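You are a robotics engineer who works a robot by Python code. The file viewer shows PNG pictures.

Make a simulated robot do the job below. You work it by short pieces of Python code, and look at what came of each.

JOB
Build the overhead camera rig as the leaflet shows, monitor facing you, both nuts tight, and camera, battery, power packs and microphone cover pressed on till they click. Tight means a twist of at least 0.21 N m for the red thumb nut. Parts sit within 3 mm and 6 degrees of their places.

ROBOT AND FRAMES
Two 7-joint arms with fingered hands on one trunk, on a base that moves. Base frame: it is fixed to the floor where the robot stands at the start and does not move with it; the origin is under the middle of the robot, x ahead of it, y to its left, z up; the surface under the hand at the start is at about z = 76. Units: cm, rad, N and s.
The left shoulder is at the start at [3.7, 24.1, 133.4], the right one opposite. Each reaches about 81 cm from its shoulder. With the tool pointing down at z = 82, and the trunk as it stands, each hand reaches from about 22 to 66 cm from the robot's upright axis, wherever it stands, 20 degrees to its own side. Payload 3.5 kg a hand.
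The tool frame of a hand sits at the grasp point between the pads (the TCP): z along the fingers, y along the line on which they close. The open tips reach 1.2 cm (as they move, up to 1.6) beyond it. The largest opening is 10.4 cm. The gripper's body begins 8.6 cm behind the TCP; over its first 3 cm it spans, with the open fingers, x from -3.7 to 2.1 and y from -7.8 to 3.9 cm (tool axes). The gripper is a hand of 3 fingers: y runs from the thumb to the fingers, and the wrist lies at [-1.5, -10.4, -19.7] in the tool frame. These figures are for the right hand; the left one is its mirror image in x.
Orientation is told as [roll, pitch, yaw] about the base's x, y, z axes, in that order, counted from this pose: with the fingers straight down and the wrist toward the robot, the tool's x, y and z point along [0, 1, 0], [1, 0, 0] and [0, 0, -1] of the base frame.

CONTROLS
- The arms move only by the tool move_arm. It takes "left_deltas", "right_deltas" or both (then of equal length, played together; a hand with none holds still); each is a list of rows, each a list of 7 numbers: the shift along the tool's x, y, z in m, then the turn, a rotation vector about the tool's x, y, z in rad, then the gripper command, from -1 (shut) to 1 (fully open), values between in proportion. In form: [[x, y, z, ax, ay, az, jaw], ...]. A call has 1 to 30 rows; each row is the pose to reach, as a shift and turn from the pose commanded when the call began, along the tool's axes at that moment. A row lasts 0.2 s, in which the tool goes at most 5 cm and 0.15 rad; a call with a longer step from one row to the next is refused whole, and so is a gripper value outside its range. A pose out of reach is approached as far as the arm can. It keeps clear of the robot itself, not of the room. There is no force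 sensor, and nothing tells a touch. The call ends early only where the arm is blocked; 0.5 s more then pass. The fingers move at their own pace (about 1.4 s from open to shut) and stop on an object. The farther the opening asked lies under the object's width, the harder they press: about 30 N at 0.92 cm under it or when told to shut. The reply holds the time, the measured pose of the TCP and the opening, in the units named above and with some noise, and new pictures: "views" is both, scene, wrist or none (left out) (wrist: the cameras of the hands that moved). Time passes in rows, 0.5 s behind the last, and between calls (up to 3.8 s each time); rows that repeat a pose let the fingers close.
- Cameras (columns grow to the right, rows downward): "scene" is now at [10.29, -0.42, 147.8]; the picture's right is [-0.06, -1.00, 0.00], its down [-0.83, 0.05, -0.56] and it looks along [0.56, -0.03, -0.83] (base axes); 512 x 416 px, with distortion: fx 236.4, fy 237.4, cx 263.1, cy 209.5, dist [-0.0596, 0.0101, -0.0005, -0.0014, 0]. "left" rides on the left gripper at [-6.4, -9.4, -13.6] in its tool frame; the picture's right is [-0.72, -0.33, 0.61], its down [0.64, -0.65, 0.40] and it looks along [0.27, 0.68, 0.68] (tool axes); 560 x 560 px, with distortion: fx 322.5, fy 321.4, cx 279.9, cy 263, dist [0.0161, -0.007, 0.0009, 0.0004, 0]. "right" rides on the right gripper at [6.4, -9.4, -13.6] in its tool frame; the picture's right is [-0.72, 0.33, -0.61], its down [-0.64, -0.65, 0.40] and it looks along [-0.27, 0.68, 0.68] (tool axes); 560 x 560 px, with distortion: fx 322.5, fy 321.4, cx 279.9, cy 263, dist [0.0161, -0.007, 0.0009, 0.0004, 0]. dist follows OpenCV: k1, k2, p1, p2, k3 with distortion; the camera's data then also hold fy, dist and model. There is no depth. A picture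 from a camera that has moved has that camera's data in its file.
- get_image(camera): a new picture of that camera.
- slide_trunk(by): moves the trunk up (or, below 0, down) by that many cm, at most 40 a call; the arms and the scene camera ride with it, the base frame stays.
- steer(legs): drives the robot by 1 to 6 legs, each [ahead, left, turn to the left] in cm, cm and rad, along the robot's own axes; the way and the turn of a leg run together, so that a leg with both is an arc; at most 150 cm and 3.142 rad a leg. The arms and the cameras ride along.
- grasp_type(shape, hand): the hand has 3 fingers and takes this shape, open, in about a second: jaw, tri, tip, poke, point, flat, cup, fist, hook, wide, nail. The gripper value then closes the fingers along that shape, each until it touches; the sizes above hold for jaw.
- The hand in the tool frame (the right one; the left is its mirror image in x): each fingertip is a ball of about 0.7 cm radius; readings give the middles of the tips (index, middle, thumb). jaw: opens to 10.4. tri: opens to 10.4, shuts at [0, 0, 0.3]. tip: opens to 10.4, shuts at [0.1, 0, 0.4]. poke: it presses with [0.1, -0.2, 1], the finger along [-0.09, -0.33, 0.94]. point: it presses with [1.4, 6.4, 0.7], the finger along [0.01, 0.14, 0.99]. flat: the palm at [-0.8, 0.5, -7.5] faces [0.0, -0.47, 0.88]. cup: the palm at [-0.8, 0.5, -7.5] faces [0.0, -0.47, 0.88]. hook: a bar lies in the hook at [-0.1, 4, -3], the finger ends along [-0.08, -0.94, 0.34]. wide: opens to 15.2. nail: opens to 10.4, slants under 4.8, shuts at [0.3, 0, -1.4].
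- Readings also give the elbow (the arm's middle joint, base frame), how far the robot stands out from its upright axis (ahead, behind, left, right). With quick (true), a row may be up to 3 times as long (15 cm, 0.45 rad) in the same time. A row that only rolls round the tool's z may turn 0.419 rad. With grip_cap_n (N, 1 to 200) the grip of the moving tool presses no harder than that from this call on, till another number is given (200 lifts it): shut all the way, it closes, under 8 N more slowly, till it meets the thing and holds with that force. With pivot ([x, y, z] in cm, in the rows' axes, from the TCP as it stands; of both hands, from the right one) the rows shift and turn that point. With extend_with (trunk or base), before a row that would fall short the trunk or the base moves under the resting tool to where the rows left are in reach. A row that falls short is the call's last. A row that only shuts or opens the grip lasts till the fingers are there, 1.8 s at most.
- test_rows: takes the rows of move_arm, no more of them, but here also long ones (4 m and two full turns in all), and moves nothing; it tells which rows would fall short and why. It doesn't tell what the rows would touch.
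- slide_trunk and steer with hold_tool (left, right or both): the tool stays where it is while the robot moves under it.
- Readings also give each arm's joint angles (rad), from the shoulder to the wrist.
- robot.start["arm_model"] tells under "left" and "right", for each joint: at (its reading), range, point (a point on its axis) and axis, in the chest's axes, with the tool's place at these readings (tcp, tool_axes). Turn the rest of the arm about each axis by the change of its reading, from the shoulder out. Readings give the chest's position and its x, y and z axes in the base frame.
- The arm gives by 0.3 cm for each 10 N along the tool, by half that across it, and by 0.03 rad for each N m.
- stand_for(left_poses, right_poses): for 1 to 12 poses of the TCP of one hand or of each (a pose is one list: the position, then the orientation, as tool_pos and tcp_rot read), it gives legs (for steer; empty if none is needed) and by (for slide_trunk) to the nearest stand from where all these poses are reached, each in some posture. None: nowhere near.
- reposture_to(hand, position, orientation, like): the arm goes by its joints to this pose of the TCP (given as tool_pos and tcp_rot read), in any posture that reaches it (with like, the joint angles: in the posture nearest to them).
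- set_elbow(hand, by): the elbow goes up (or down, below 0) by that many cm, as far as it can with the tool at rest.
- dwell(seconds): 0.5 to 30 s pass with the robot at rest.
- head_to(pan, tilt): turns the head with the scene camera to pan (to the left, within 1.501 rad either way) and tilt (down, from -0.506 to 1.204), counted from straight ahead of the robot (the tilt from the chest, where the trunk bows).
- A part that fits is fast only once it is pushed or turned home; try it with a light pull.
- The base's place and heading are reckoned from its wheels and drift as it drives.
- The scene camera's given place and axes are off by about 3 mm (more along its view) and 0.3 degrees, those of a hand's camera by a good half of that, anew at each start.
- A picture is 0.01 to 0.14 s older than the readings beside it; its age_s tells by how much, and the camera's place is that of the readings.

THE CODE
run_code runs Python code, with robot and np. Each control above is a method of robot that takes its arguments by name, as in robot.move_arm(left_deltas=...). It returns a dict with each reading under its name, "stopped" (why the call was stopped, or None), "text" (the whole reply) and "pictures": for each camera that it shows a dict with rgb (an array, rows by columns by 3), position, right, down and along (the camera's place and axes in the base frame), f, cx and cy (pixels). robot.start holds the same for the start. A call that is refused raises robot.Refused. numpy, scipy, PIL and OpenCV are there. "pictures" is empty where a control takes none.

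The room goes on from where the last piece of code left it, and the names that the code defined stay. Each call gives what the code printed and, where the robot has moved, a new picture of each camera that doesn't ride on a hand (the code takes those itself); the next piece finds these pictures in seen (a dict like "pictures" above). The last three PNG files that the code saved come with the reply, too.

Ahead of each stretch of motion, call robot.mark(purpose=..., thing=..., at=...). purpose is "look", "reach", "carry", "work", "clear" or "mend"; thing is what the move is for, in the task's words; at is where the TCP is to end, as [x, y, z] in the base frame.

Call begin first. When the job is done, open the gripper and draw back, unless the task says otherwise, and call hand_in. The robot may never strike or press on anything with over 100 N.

Request:
begin()

```text
The code runs in /workdir/runs/start0.
time_s: 0.0
left_tool_pos: [36.14, 19.41, 104.41]
left_tcp_rot: [0.001, 0.0, 0.0]
left_width: 10.34
left_shape: jaw
left_fingertips: [[-0.64, 5.77, 0.29], [1.17, 5.86, 0.39], [-0.01, -5.86, 0.21]]
left_joint angles: [0.126, 0.246, -0.262, 2.496, 0.061, -1.883, 0.372]
left_elbow: [8.85, 30.44, 104.37]
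right_tool_pos: [32.53, -44.52, 97.23]
right_tcp_rot: [-0.002, 0.001, 0.001]
right_width: 10.36
right_shape: jaw
right_fingertips: [[0.6, 5.79, 0.24], [-1.1, 5.86, 0.39], [-0.02, -5.88, 0.23]]
right_joint angles: [-0.248, 0.38, 0.639, 2.135, 0.726, -1.424, -0.278]
right_elbow: [-2.11, -36.74, 106.39]
trunk travel left (down, up): [-42.9, 32.5]
robot x, y, heading: [-0.07, 0.24, 0.0]
stands out: [43.7, 24.0, 36.8, 50.5]
chest position: [1.6, 0.03, 133.47]
chest axes: [[0.9989, 0.0, -0.0478], [0.0, 1.0, 0.0], [0.0478, 0.0, 0.9989]]
head pan, tilt: [-0.059, 0.981]
at 0 s; pictures: scene
```

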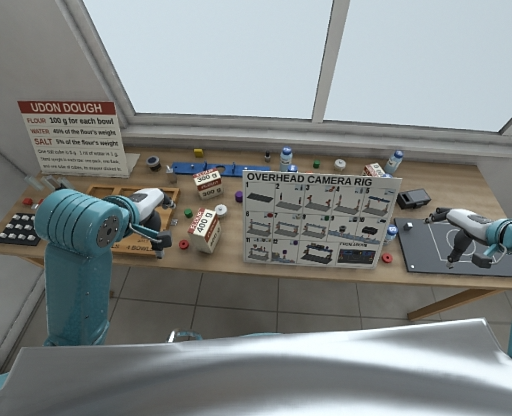

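```python
from PIL import Image
import cv2, os, json
print(os.getcwd(), os.listdir('.'))
print(robot.start.keys())
print(robot.start['arm_model'])
r=robot.get_image(camera='scene')
print(r.keys()); print(r['text'])
p=r['pictures']['scene']
print({k:v for k,v in p.items() if k!='rgb'})
im=Image.fromarray(p['rgb'])
im.resize((1536,1248),Image.LANCZOS).save('s0.png')
for c in ['left','right']:
    q=robot.get_image(camera=c)['pictures'][c]
    Image.fromarray(q['rgb']).resize((1120,1120),Image.LANCZOS).save(c+'0.png')
    print({k:v for k,v in q.items() if k!='rgb'})
```

```text
/workdir/runs/start0 ['now.json', '.link', '.new', '.mark', '.shown', 'printed.txt', 'pics']
dict_keys(['stopped', 'text', 'time_s', 'left_tool_pos', 'left_tcp_rot', 'left_width', 'left_shape', 'left_fingertips', 'left_joint angles', 'left_elbow', 'right_tool_pos', 'right_tcp_rot', 'right_width', 'right_shape', 'right_fingertips', 'right_joint angles', 'right_elbow', 'trunk travel left (down, up)', 'robot x, y, heading', 'stands out', 'chest position', 'chest axes', 'head pan, tilt', 'pictures', 'arm_model'])
{'left': {'at': [0.12479, 0.24557, -0.2625, 2.4953, 0.06109, -1.88321, 0.37176], 'range': [[-1.15192, 2.96706], [-0.40143, 2.56563], [-2.56563, 2.56563], [0.03491, 2.51327], [-2.86234, 2.86234], [-2.00713, 2.00713], [-3.00197, 3.00197]], 'point': [[2.0, 17.35, 0.0], [2.0, 24.05, 0.0], [3.09, 26.25, -8.71], [8.42, 30.66, -28.86], [15.17, 27.43, -23.24], [24.36, 20.88, -8.04], [27.87, 20.88, -12.27]], 'axis': [[0.0, -1.0, 0.0], [0.9922, 0.0, 0.1245], [-0.1208, -0.2431, 0.9624], [-0.2282, -0.9368, -0.2653], [-0.4853, 0.3457, -0.8031], [-0.2793, -0.9317, -0.2323], [-0.6392, -0.0001, 0.7691]], 'slides': [False, False, False, False, False, False, False], 'tcp': [35.73, 19.37, -27.24], 'tool_axes': [[0.0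, 1.0, 0.0001], [0.9989, 0.0, 0.0477], [0.0477, 0.0001, -0.9989]]}, 'right': {'at': [-0.24784, 0.37961, 0.63879, 2.13401, 0.72658, -1.42332, -0.27681], 'range': [[-1.15192, 2.96706], [-0.40143, 2.56563], [-2.56563, 2.56563], [0.03491, 2.51327], [-2.86234, 2.86234], [-2.00713, 2.00713], [-3.00197, 3.00197]], 'point': [[2.0, -17.35, 0.0], [2.0, -24.05, 0.0], [-0.06, -27.41, -8.15], [-2.48, -36.82, -27.11], [5.6, -40.98, -24.86], [21.23, -46.1, -15.48], [24.74, -46.1, -19.71]], 'axis': [[0.0, -1.0, 0.0], [-0.9694, 0.0, 0.2453], [-0.2278, -0.3706, -0.9004], [-0.505, -0.7457, 0.4347], [0.8256, -0.2704, 0.4953], [-0.2102, -0.9619, -0.1748], [0.6393, 0.0, -0.769]], 'slides': [False, False, False, False, False, False, False], 'tcp': [32.6, -44.59, -34.68], 'tool_axes': [[0.0, 1.0, 0.0], [0.9989, 0.0, 0.0478], [0.0478, 0.0, -0.9989]]}}
dict_keys(['stopped', 'text', 'taken', 'pictures'])
taken
{'position': array([ 10.29,  -0.42, 147.8 ]), 'right': array([-0.0589, -0.9983,  0.    ]), 'down': array([-0.8294,  0.049 , -0.5565]), 'along': array([ 0.5555, -0.0328, -0.8308]), 'f': 236.4, 'cx': 263.1, 'cy': 209.5, 'fy': 237.4, 'dist': array([-0.0596,  0.0101, -0.0005, -0.0014,  0.    ]), 'model': 'radial', 'age_s': 0.03}
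{'position': array([ 26.77,  12.97, 118.16]), 'right': array([-0.3266, -0.7188, -0.6136]), 'down': array([-0.6521,  0.6414, -0.4041]), 'along': array([ 0.6842,  0.2682, -0.6783]), 'f': 322.5, 'cx': 279.9, 'cy': 263.0, 'fy': 321.4, 'dist': array([ 0.0161, -0.007 ,  0.0009,  0.0004,  0.    ]), 'model': 'radial', 'age_s': 0.031}
{'position': array([ 23.13, -38.03, 110.68]), 'right': array([ 0.3276, -0.7191,  0.6129]), 'down': array([-0.6524, -0.6414, -0.4038]), 'along': array([ 0.6834, -0.2675, -0.6792]), 'f': 322.5, 'cx': 279.9, 'cy': 263.0, 'fy': 321.4, 'dist': array([ 0.0161, -0.007 ,  0.0009,  0.0004,  0.    ]), 'model': 'radial', 'age_s': 0.053}
at 0 s; pictures: s0.png, left0.png, right0.png
```

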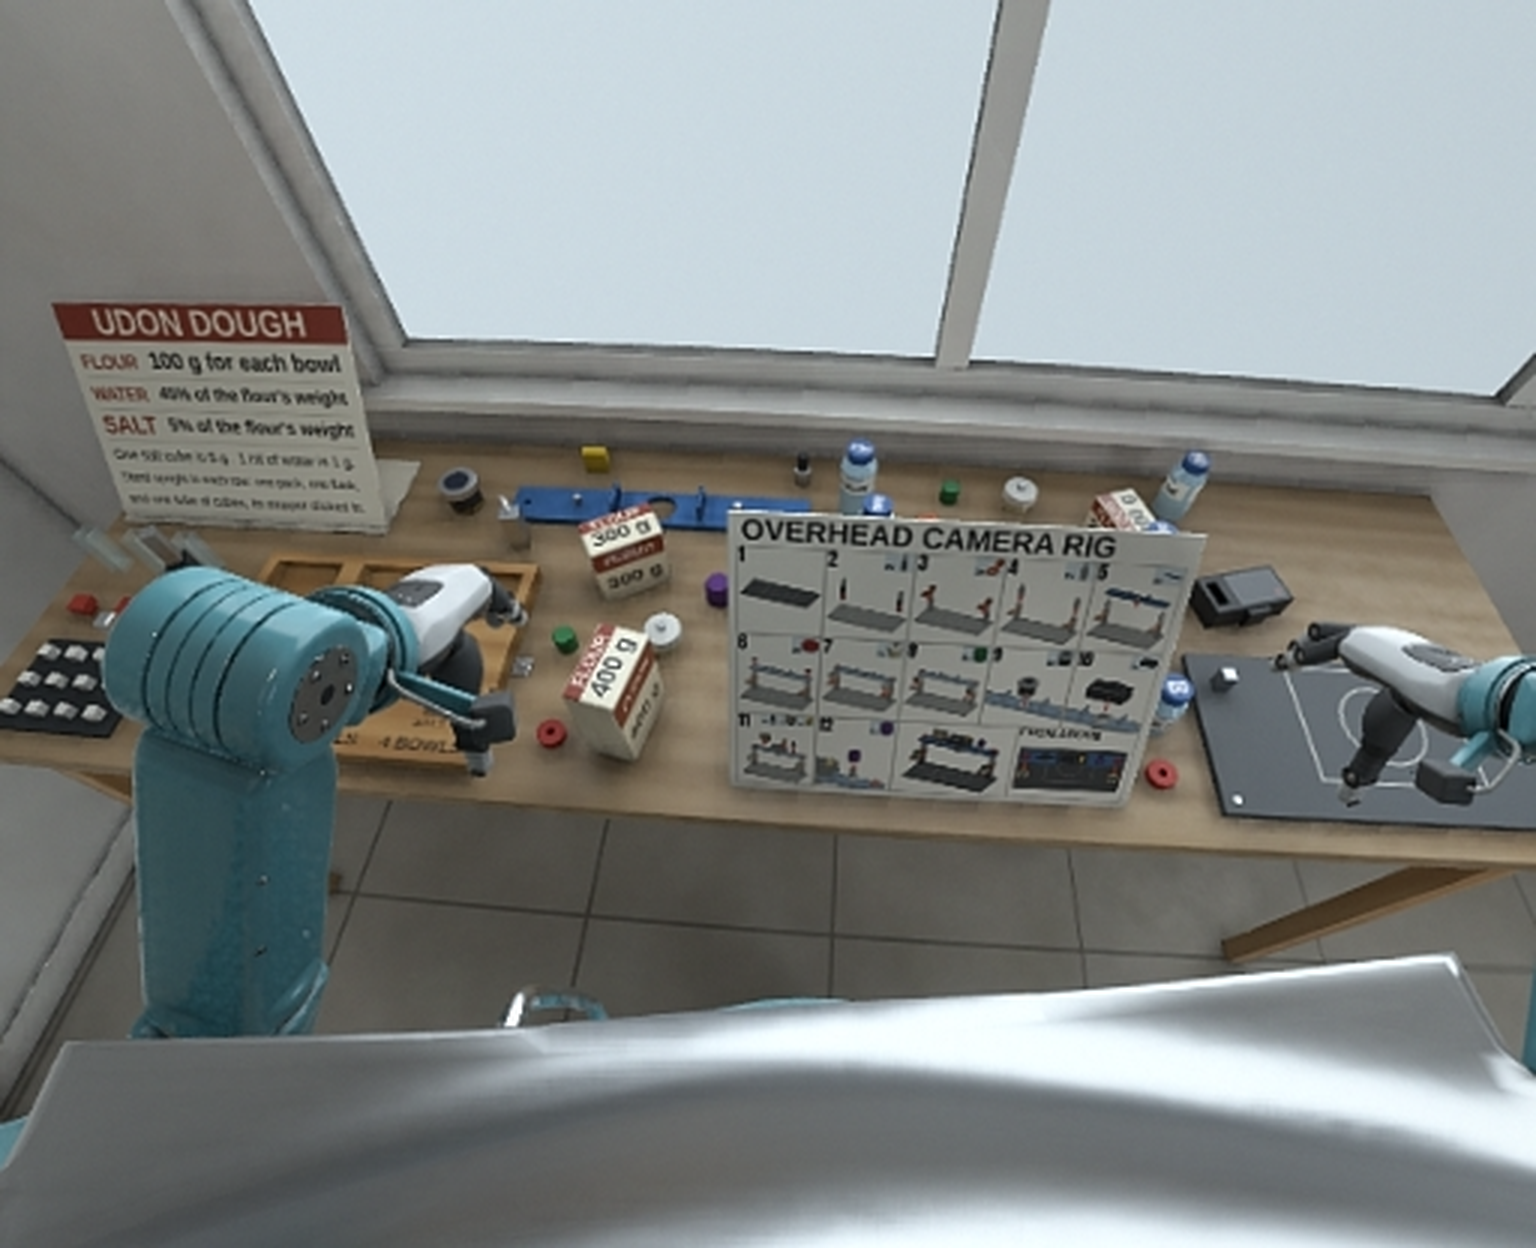

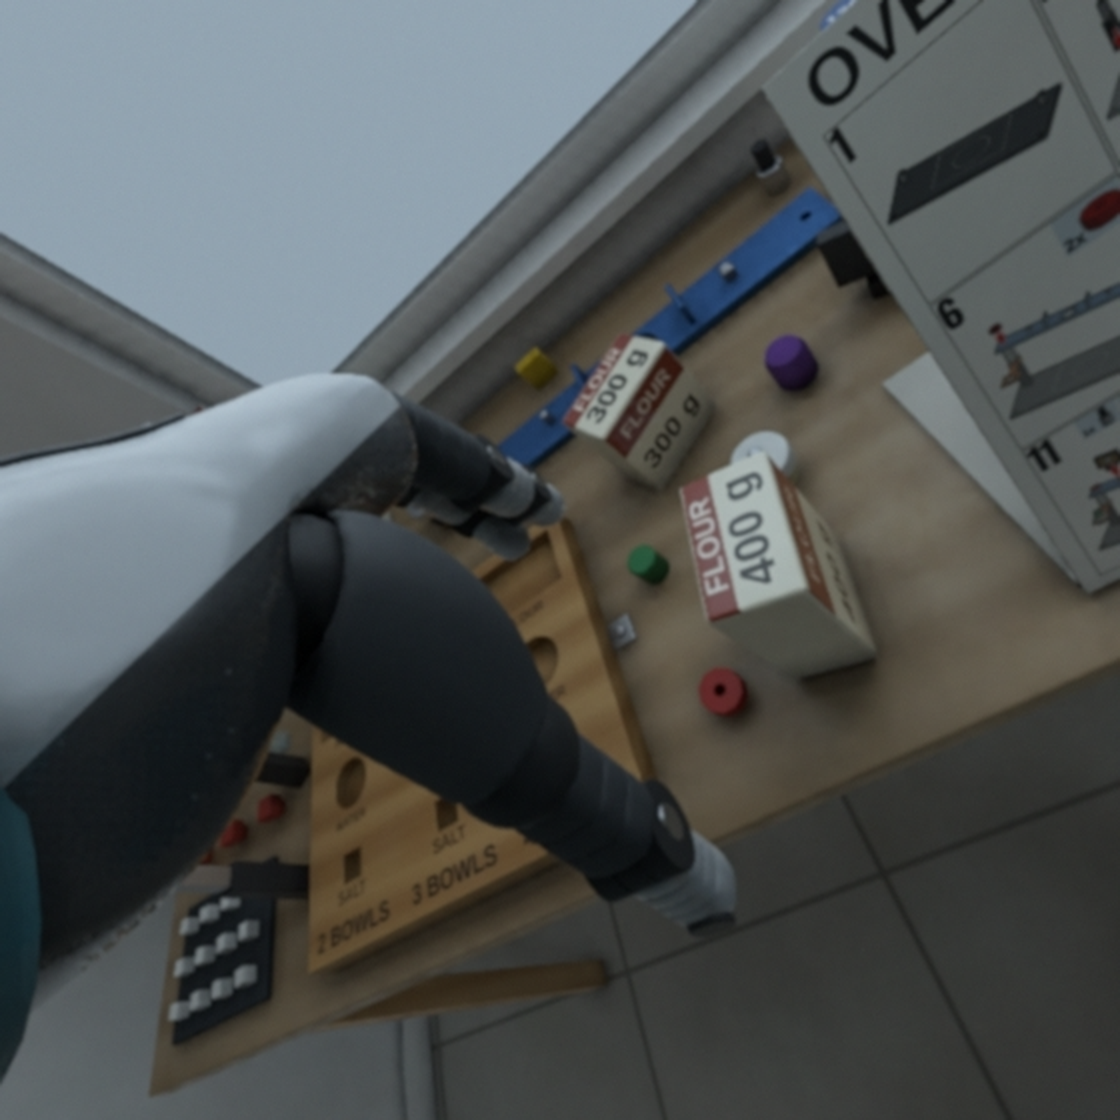

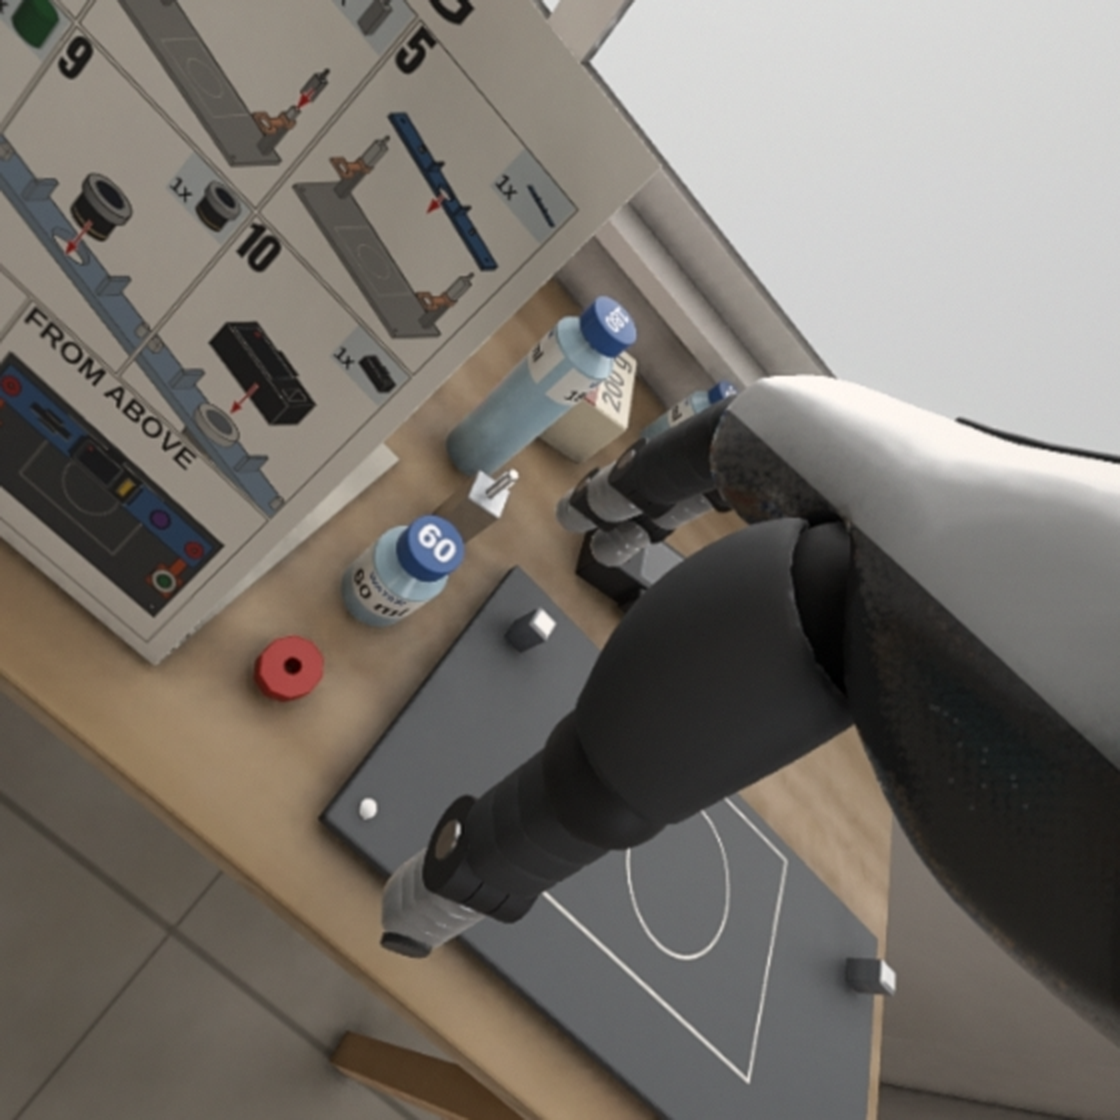

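```python
def grab(cam,n=6):
    ps=[robot.get_image(camera=cam)['pictures'][cam] for _ in range(n)]
    q=dict(ps[-1]); q['rgb']=np.mean([p['rgb'].astype(float) for p in ps],0)
    for k in ['position','right','down','along']:
        q[k]=np.mean([p[k] for p in ps],0)
    return q
def KD(p): return np.array([[p['f'],0,p['cx']],[0,p['fy'],p['cy']],[0,0,1.]]),np.array(p['dist'],float)
def ray(p,u,v):
    K,D=KD(p); x=cv2.undistortPointsIter(np.array([[[u,v]]],float),K,D,None,None,(cv2.TERM_CRITERIA_COUNT|cv2.TERM_CRITERIA_EPS,50,1e-9))[0,0]
    d=x[0]*p['right']+x[1]*p['down']+p['along']; return d/np.linalg.norm(d)
def onz(p,u,v,z):
    d=ray(p,u,v); return p['position']+d*(z-p['position'][2])/d[2]
def proj(p,P):
    P=np.asarray(P,float); sh=P.shape[:-1]; Q=P.reshape(-1,3)-p['position']
    C=np.stack([Q@p['right'],Q@p['down'],Q@p['along']],1)
    z=np.maximum(C[:,2],1e-3); x=C[:,0]/z; y=C[:,1]/z
    k1,k2,p1,p2,k3=p['dist']; r2=np.minimum(x*x+y*y,4)
    f=1+k1*r2+k2*r2*r2+k3*r2**3
    xd=x*f+2*p1*x*y+p2*(r2+2*x*x); yd=y*f+p1*(r2+2*y*y)+2*p2*x*y
    return np.stack([xd*p['f']+p['cx'],yd*p['fy']+p['cy']],1).reshape(sh+(2,))
def tri(obs):
    A=np.zeros((3,3)); b=np.zeros(3)
    for p,u,v in obs:
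        d=ray(p,u,v); M=np.eye(3)-np.outer(d,d); A+=M; b+=M@p['position']
    X=np.linalg.solve(A,b)
    return X,[np.round(proj(p,X)-[u,v],1) for p,u,v in obs]
def save(a,name): Image.fromarray(np.clip(a,0,255).astype(np.uint8)).save(name)
def crop(p,x0,y0,x1,y1,s,name=None,gain=1.0,ticks=True):
    a=p['rgb'].astype(np.float32)
    M=np.array([[1/s,0,x0],[0,1/s,y0]],np.float32)
    o=cv2.warpAffine(a,M,(int((x1-x0)*s),int((y1-y0)*s)),flags=cv2.INTER_CUBIC|cv2.WARP_INVERSE_MAP)
    o=np.clip(o*gain,0,255).astype(np.uint8)
    if ticks:
        st=10 if s>=5 else (20 if s>=2.5 else 50)
        for x in range(int(np.ceil(x0/st))*st,int(x1),st):
            X=int((x-x0)*s); cv2.line(o,(X,0),(X,8),(255,255,0),1); cv2.putText(o,str(x),(X+2,20),0,0.4,(255,255,0),1)
        for y in range(int(np.ceil(y0/st))*st,int(y1),st):
            Y=int((y-y0)*s); cv2.line(o,(0,Y),(8,Y),(255,255,0),1); cv2.putText(o,str(y),(10,Y+4),0,0.4,(255,255,0),1)
    if name: save(o,name)
    return o
S0=grab('scene',12); L0=grab('left',12); R0=grab('right',12)
crop(S0,235,162,410,275,8,'a.png',1.4)
crop(S0,130,135,440,280,5,'b.png',1.3)
crop(S0,0,150,200,280,7,'c.png',1.3)
```

```text
at 0 s; pictures: a.png, b.png, c.png
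```

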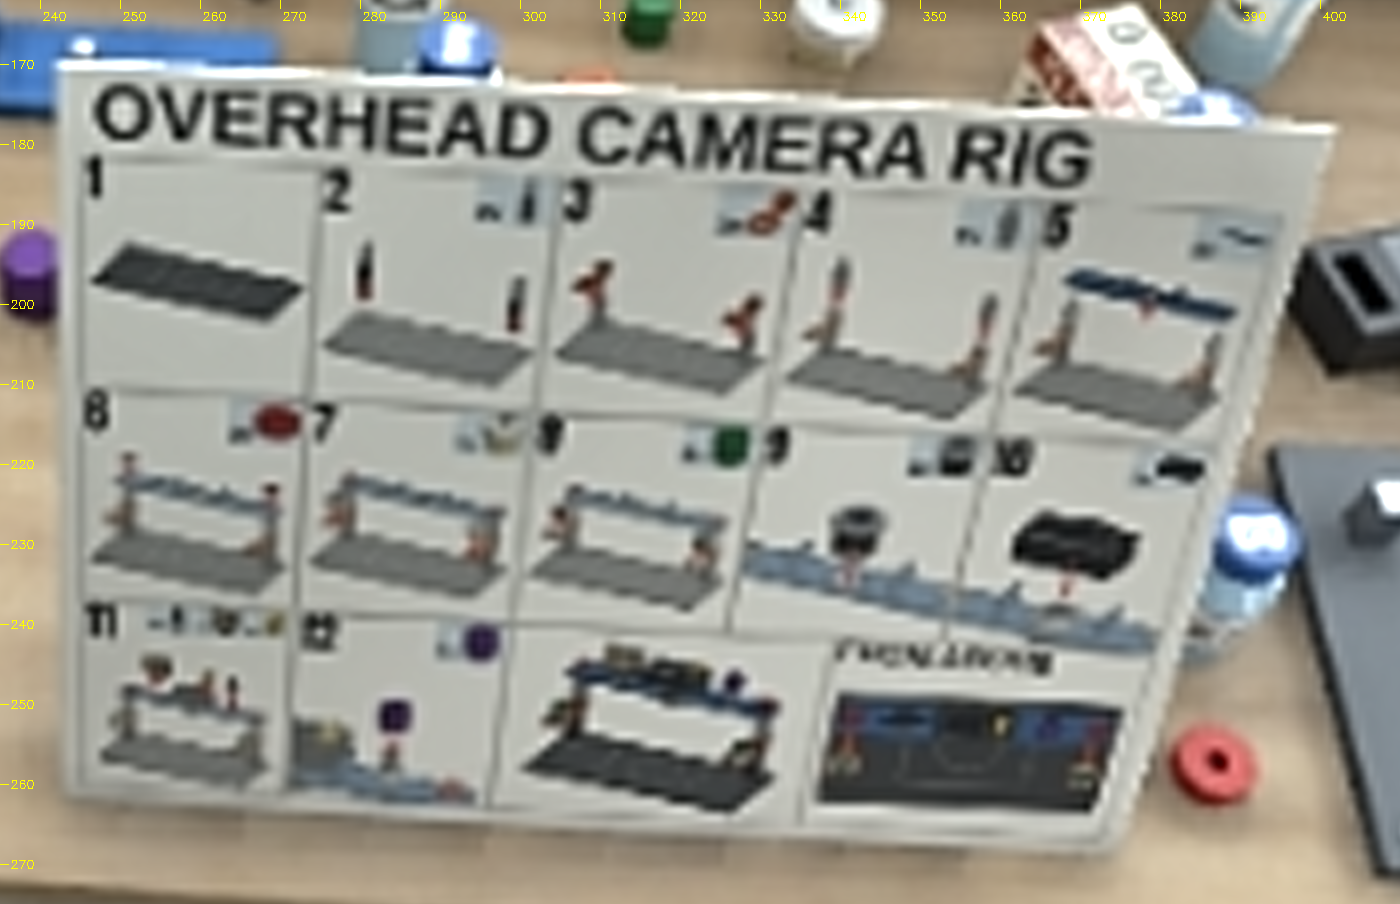

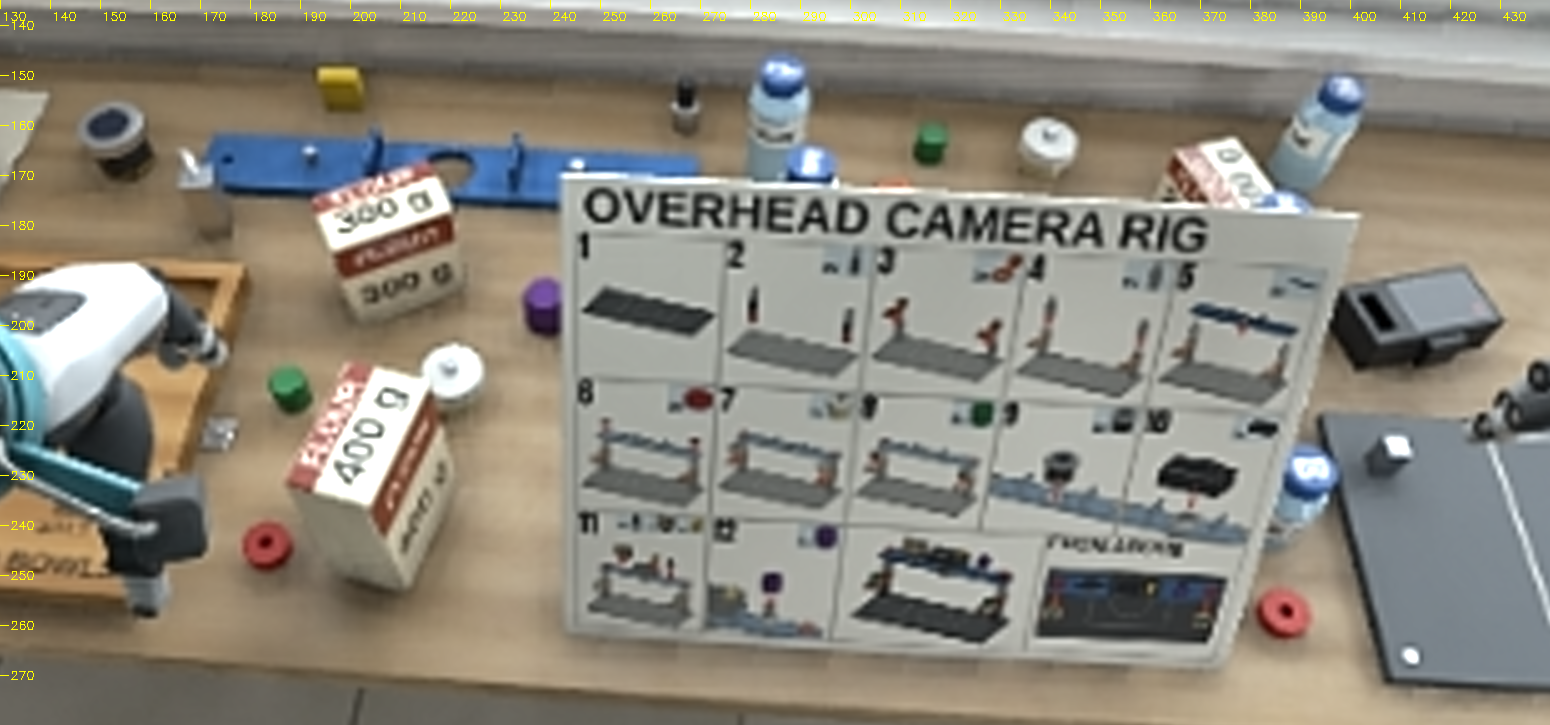

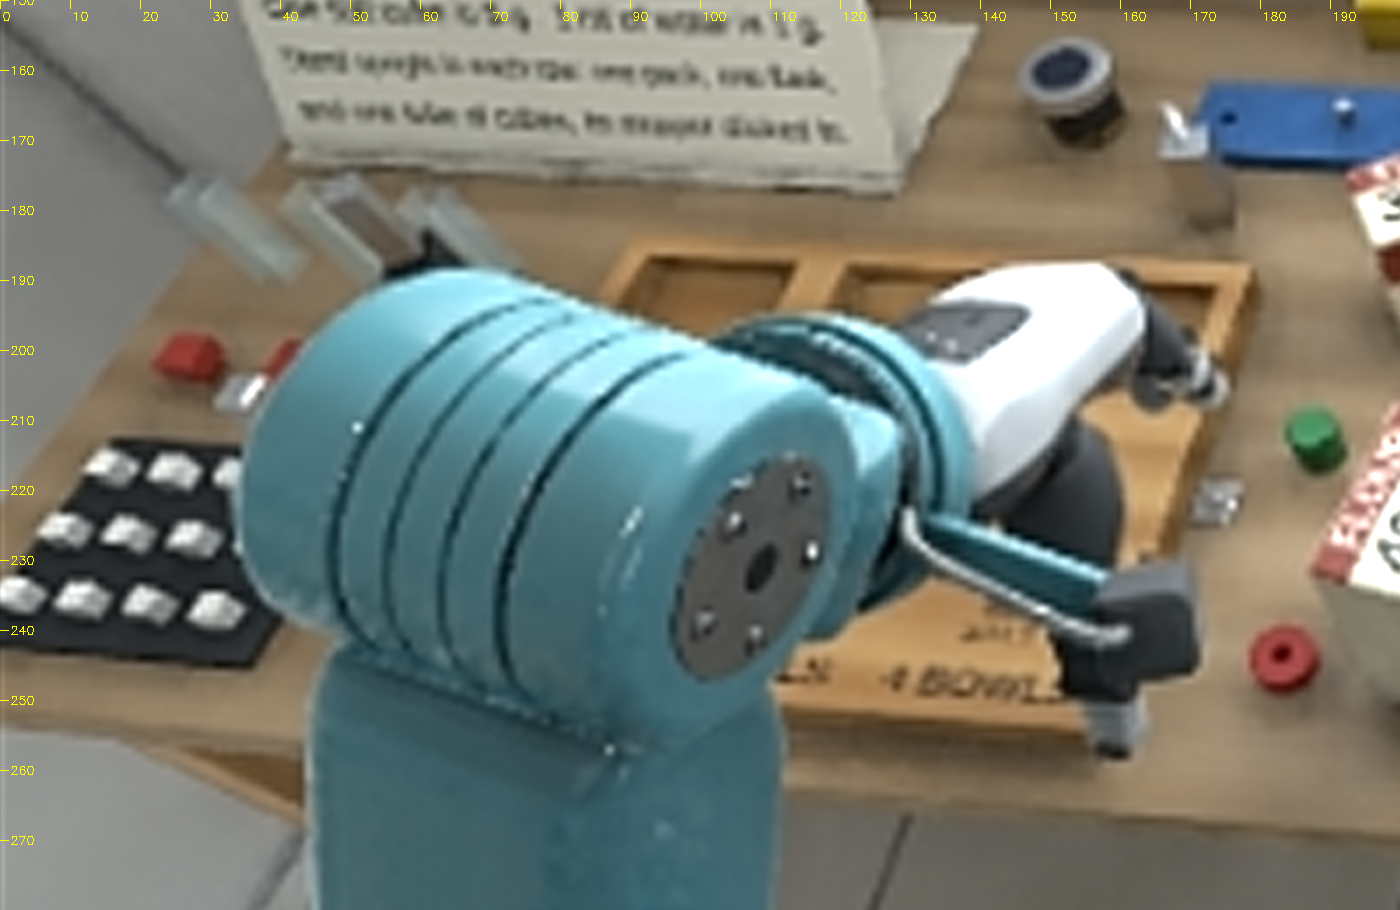

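```python
import pickle
def topdown(p,x0,x1,y0,y1,z,s,name=None,gain=1.2,st=5):
    xs=np.arange(x1,x0,-1/s); ys=np.arange(y1,y0,-1/s)
    X,Y=np.meshgrid(xs,ys,indexing='ij')
    uv=proj(p,np.stack([X,Y,np.full_like(X,z)],-1)).astype(np.float32)
    o=cv2.remap(p['rgb'].astype(np.float32),uv[...,0],uv[...,1],cv2.INTER_CUBIC)
    o=np.clip(o*gain,0,255).astype(np.uint8)
    for x in np.arange(np.ceil(x0/st)*st,x1,st):
        r=int((x1-x)*s); cv2.line(o,(0,r),(10,r),(255,255,0),1); cv2.putText(o,'%g'%x,(12,r+4),0,0.4,(255,255,0),1)
    for y in np.arange(np.ceil(y0/st)*st,y1,st):
        c=int((y1-y)*s); cv2.line(o,(c,0),(c,10),(255,255,0),1); cv2.putText(o,'%g'%y,(c-8,22),0,0.4,(255,255,0),1)
    if name: save(o,name)
    return o
topdown(S0,25,100,-100,100,76,8,'a.png',st=10)
# leaflet corners
TL=tri([(S0,242.3,169.5),(L0,381.5,43)]);print(TL)
BL=tri([(S0,242.5,261.5),(L0,544,295.5)]);print(BL)
TR=tri([(S0,402,177.8),(R0,331,82.5)]);print(TR)
BR=tri([(S0,374.5,268),(R0,78,331)]);print(BR)
print(tri([(S0,386.8,257),(R0,146,332.5)]))
print(tri([(S0,183.2,243.3),(L0,360,344.5)]))
print(tri([(S0,412,266.3),(R0,184,404)]))
def leaf(p,s=36,name=None,gain=1.6,box=(0,1,0,1)):
    a=TL[0];ex=(TR[0]-TL[0]+BR[0]-BL[0])/2;ey=(BL[0]-TL[0]+BR[0]-TR[0])/2
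    W=np.linalg.norm(ex);H=np.linalg.norm(ey)
    us=np.arange(box[0],box[1],1/(W*s));vs=np.arange(box[2],box[3],1/(H*s))
    U,V=np.meshgrid(us,vs)
    P=a+U[...,None]*ex+V[...,None]*ey
    uv=proj(p,P).astype(np.float32)
    o=cv2.remap(p['rgb'].astype(np.float32),uv[...,0],uv[...,1],cv2.INTER_CUBIC)*gain
    if name: save(o,name)
    return o
leaf(R0,55,'b.png',box=(0.4,1,0,1));leaf(L0,55,'c.png',2,box=(0,0.4,0,1))
```

```text
(array([ 53.56079117,   2.56394528, 102.4777217 ]), [array([-0.4, -0.5]), array([2. , 0.2])])
(array([38.76501849,  4.41190232, 76.44557758]), [array([ 0.1, -0.4]), array([0.6, 1.3])])
(array([ 48.06998013, -38.5829169 , 102.67222679]), [array([-0.3,  0.2]), array([ 1.3, -0.2])])
(array([ 33.25677172, -36.69298773,  77.37030347]), [array([0.1, 0.5]), array([ 1.3, -1.6])])
(array([ 36.33975968, -41.50277168,  77.98948429]), [array([0.1, 0.5]), array([ 1. , -1.2])])
(array([47.22196432, 24.8490126 , 74.39233751]), [array([ 0.1, -0.3]), array([0.2, 0.8])])
(array([ 32.69707335, -48.52597648,  78.14202244]), [array([0.1, 0.3]), array([ 0.5, -1. ])])
at 0 s; pictures: a.png, b.png, c.png
```

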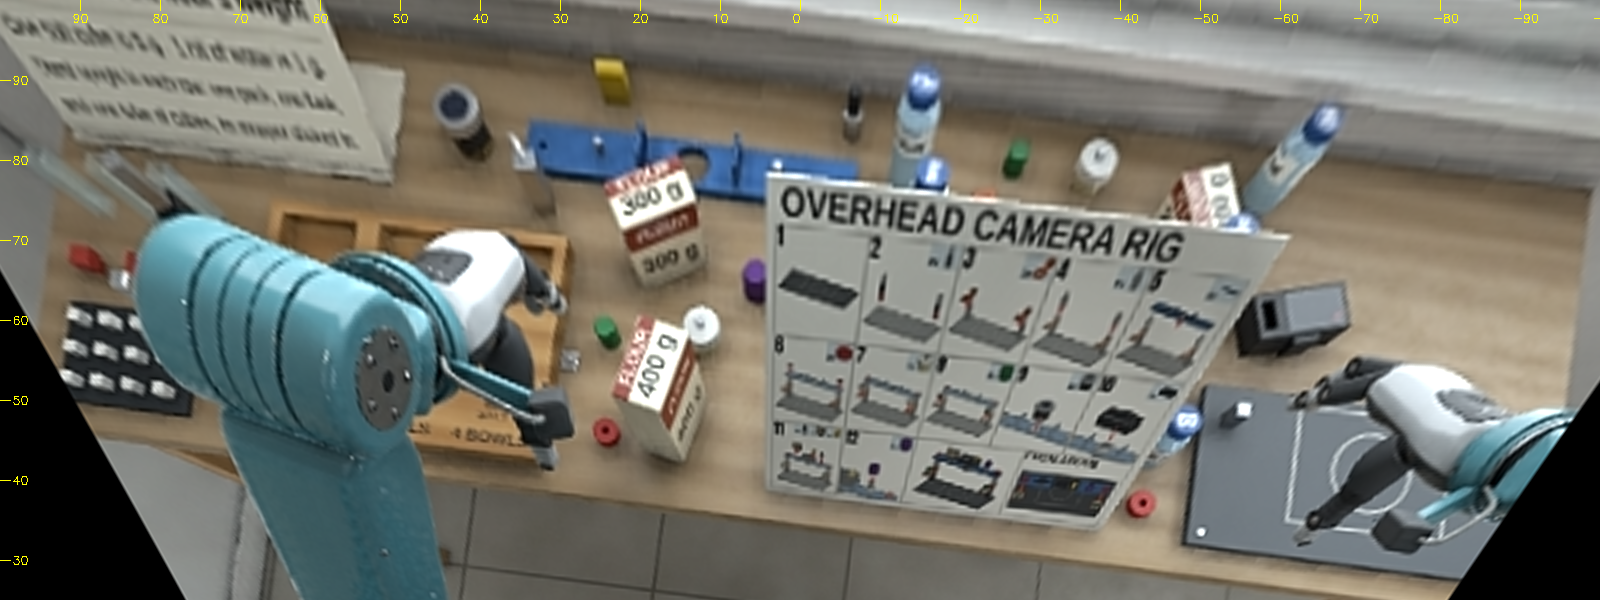

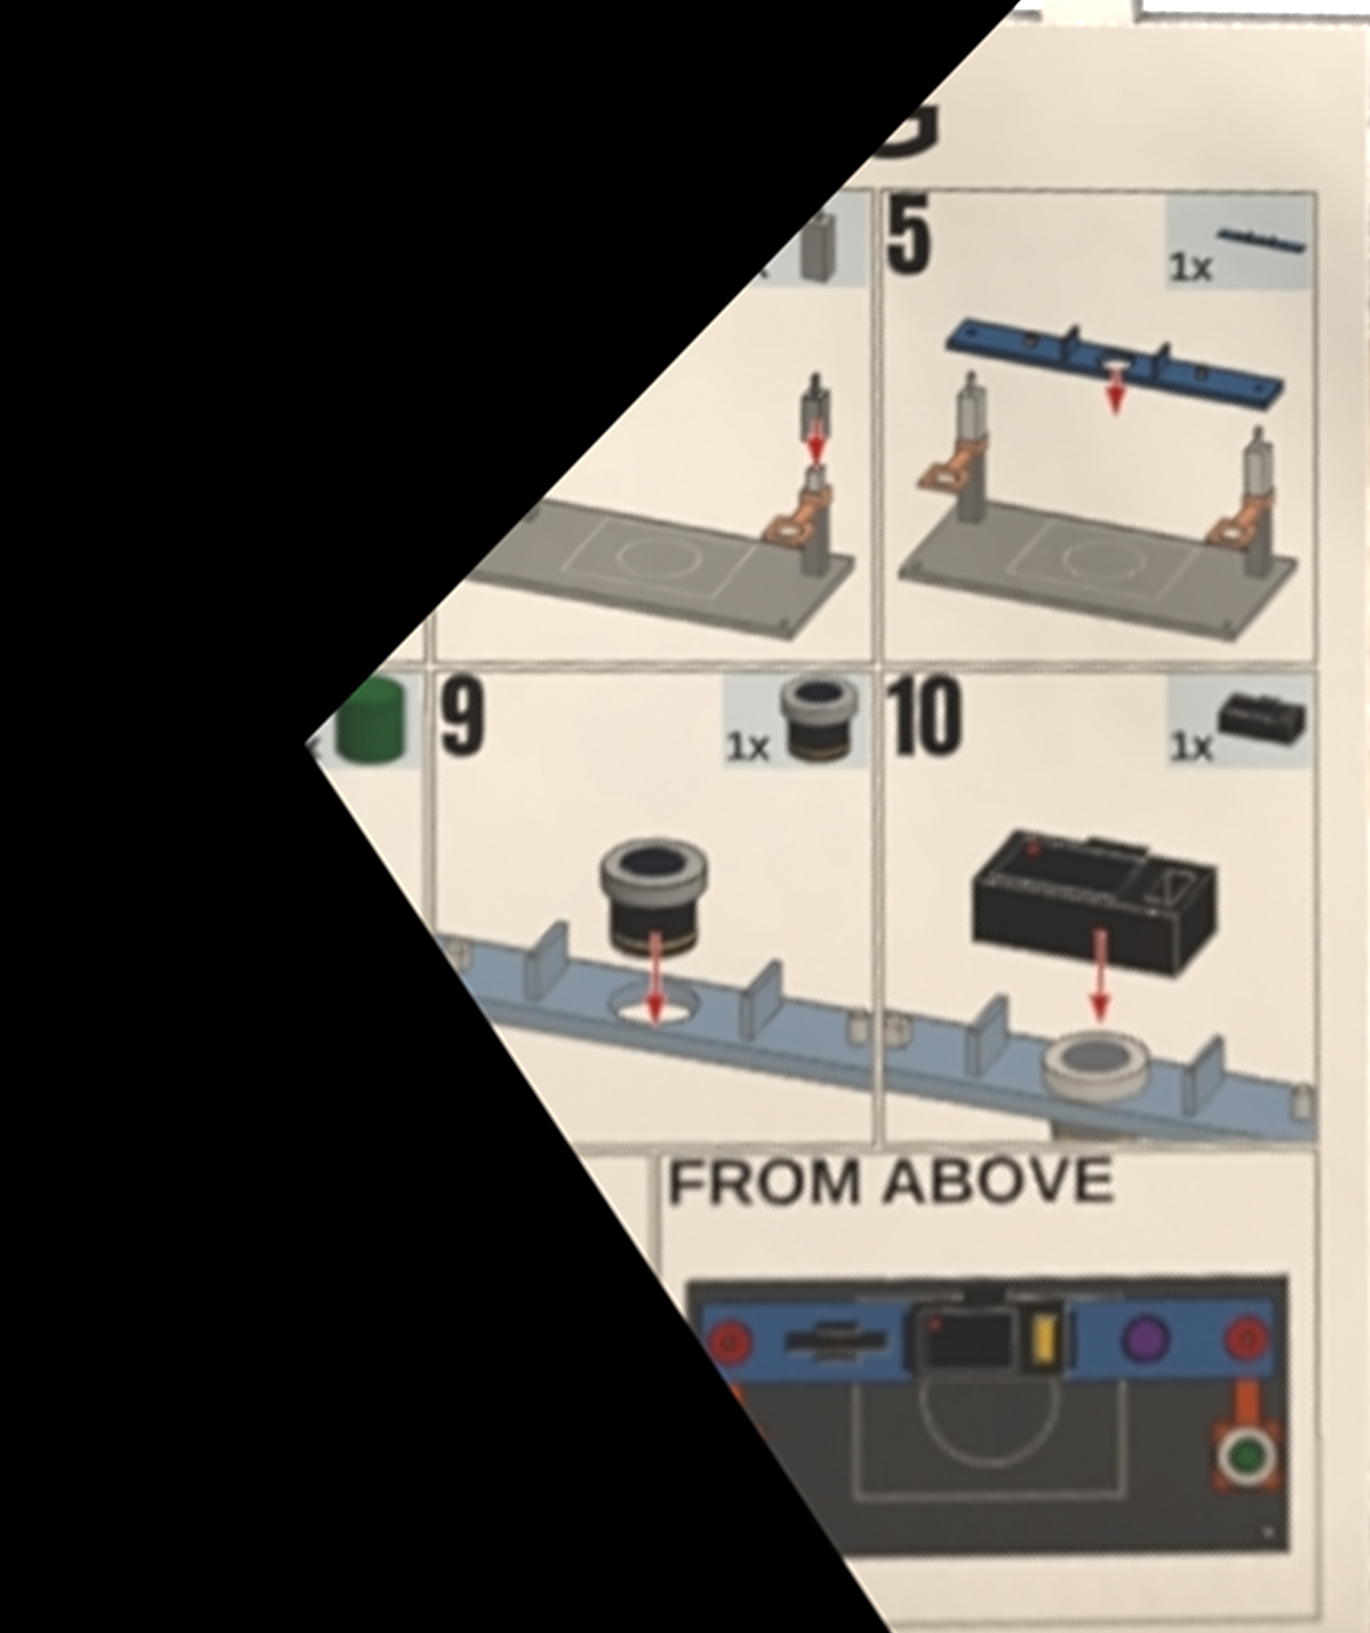

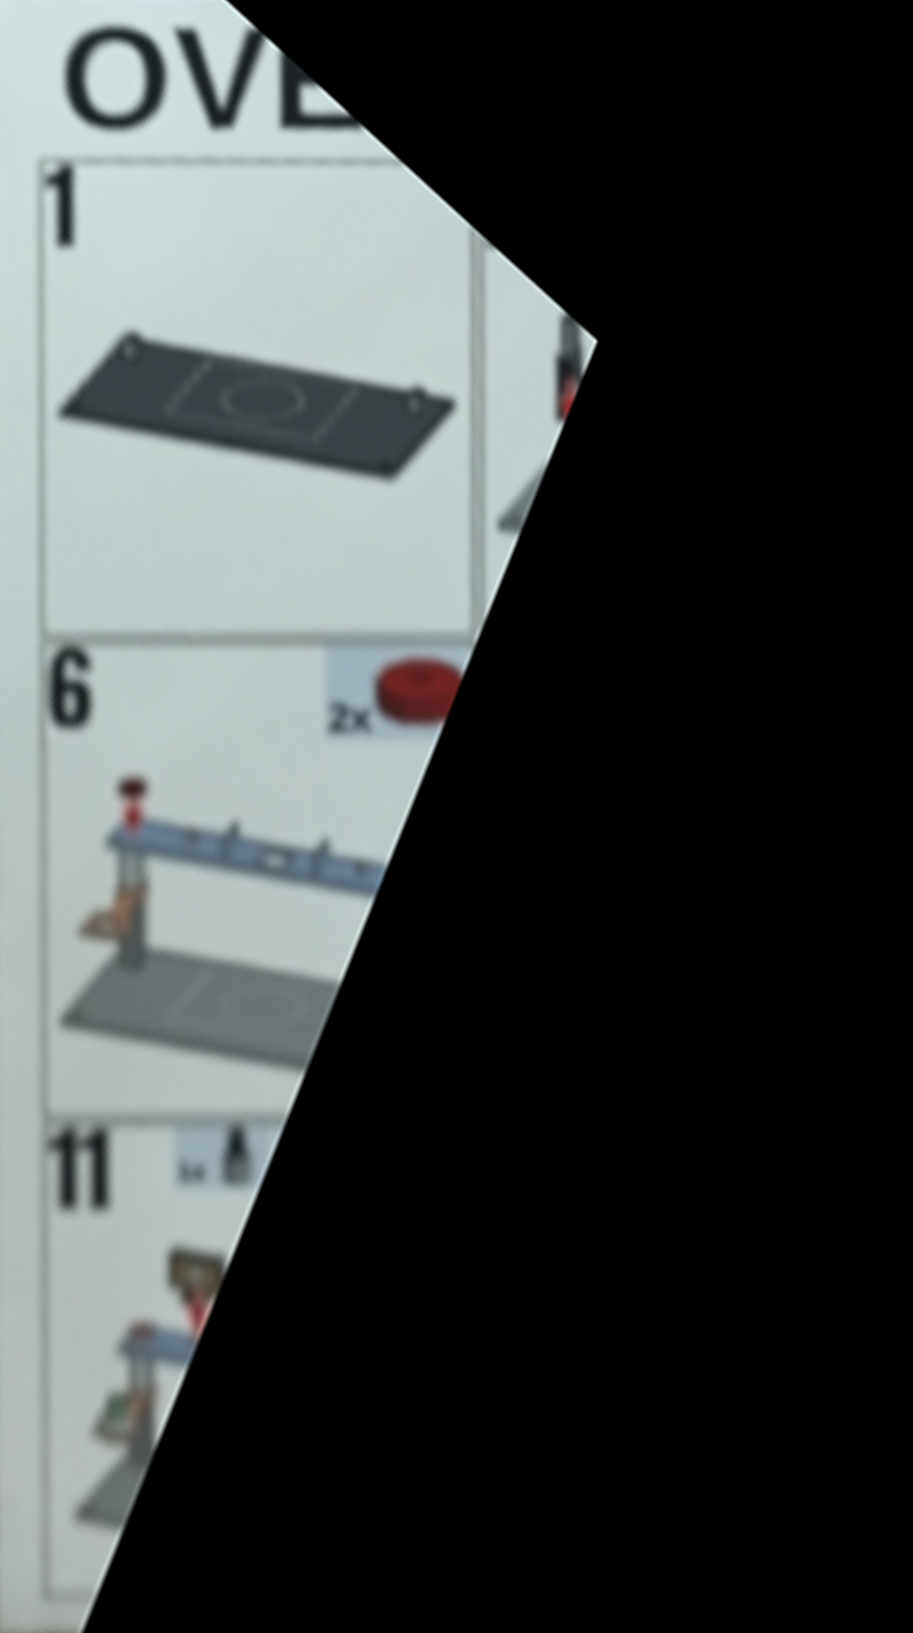

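```python
import time
robot.mark(purpose='look',thing='base plate and parts at the right end of the table')
r=robot.head_to(pan=-0.9,tilt=0.85); print(r['text'])
S1=grab('scene',8)
robot.mark(purpose='look',thing='parts at the left end of the table')
r=robot.head_to(pan=0.9,tilt=0.8); print(r['text'])
S2=grab('scene',8)
crop(S1,0,0,512,416,3,'a.png',1.2);crop(S2,0,0,512,416,3,'b.png',1.2)
```

```text
time_s: 1.6
left_tool_pos: [36.14, 19.41, 104.41]
left_tcp_rot: [0.001, 0.0, 0.0]
left_width: 10.34
left_shape: jaw
left_fingertips: [[-0.64, 5.77, 0.29], [1.17, 5.86, 0.39], [-0.01, -5.86, 0.21]]
left_joint angles: [0.126, 0.246, -0.262, 2.496, 0.061, -1.883, 0.372]
left_elbow: [8.85, 30.44, 104.37]
right_tool_pos: [32.53, -44.52, 97.22]
right_tcp_rot: [-0.002, 0.001, 0.001]
right_width: 10.36
right_shape: jaw
right_fingertips: [[0.6, 5.79, 0.24], [-1.1, 5.86, 0.39], [-0.02, -5.88, 0.23]]
right_joint angles: [-0.248, 0.38, 0.639, 2.135, 0.726, -1.424, -0.278]
right_elbow: [-2.11, -36.74, 106.39]
trunk travel left (down, up): [-42.9, 32.5]
robot x, y, heading: [-0.07, 0.24, 0.0]
stands out: [43.7, 24.0, 36.8, 50.5]
chest position: [1.6, 0.03, 133.47]
chest axes: [[0.9989, 0.0, -0.0478], [0.0, 1.0, 0.0], [0.0478, 0.0, 0.9989]]
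head pan, tilt: [-0.901, 0.848]
time_s: 3.8
left_tool_pos: [36.14, 19.41, 104.41]
left_tcp_rot: [0.001, 0.0, 0.0]
left_width: 10.34
left_shape: jaw
left_fingertips: [[-0.64, 5.77, 0.29], [1.17, 5.86, 0.39], [-0.01, -5.86, 0.21]]
left_joint angles: [0.126, 0.246, -0.262, 2.496, 0.061, -1.883, 0.372]
left_elbow: [8.85, 30.44, 104.37]
right_tool_pos: [32.53, -44.52, 97.23]
right_tcp_rot: [-0.002, 0.001, 0.001]
right_width: 10.36
right_shape: jaw
right_fingertips: [[0.6, 5.79, 0.24], [-1.1, 5.86, 0.39], [-0.02, -5.88, 0.23]]
right_joint angles: [-0.248, 0.38, 0.639, 2.135, 0.726, -1.424, -0.278]
right_elbow: [-2.11, -36.74, 106.39]
trunk travel left (down, up): [-42.9, 32.5]
robot x, y, heading: [-0.07, 0.24, 0.0]
stands out: [43.7, 24.0, 36.8, 50.5]
chest position: [1.6, 0.03, 133.47]
chest axes: [[0.9989, 0.0, -0.0478], [0.0, 1.0, 0.0], [0.0478, 0.0, 0.9989]]
head pan, tilt: [0.901, 0.801]
at 4 s; pictures: scene, a.png, b.png
```

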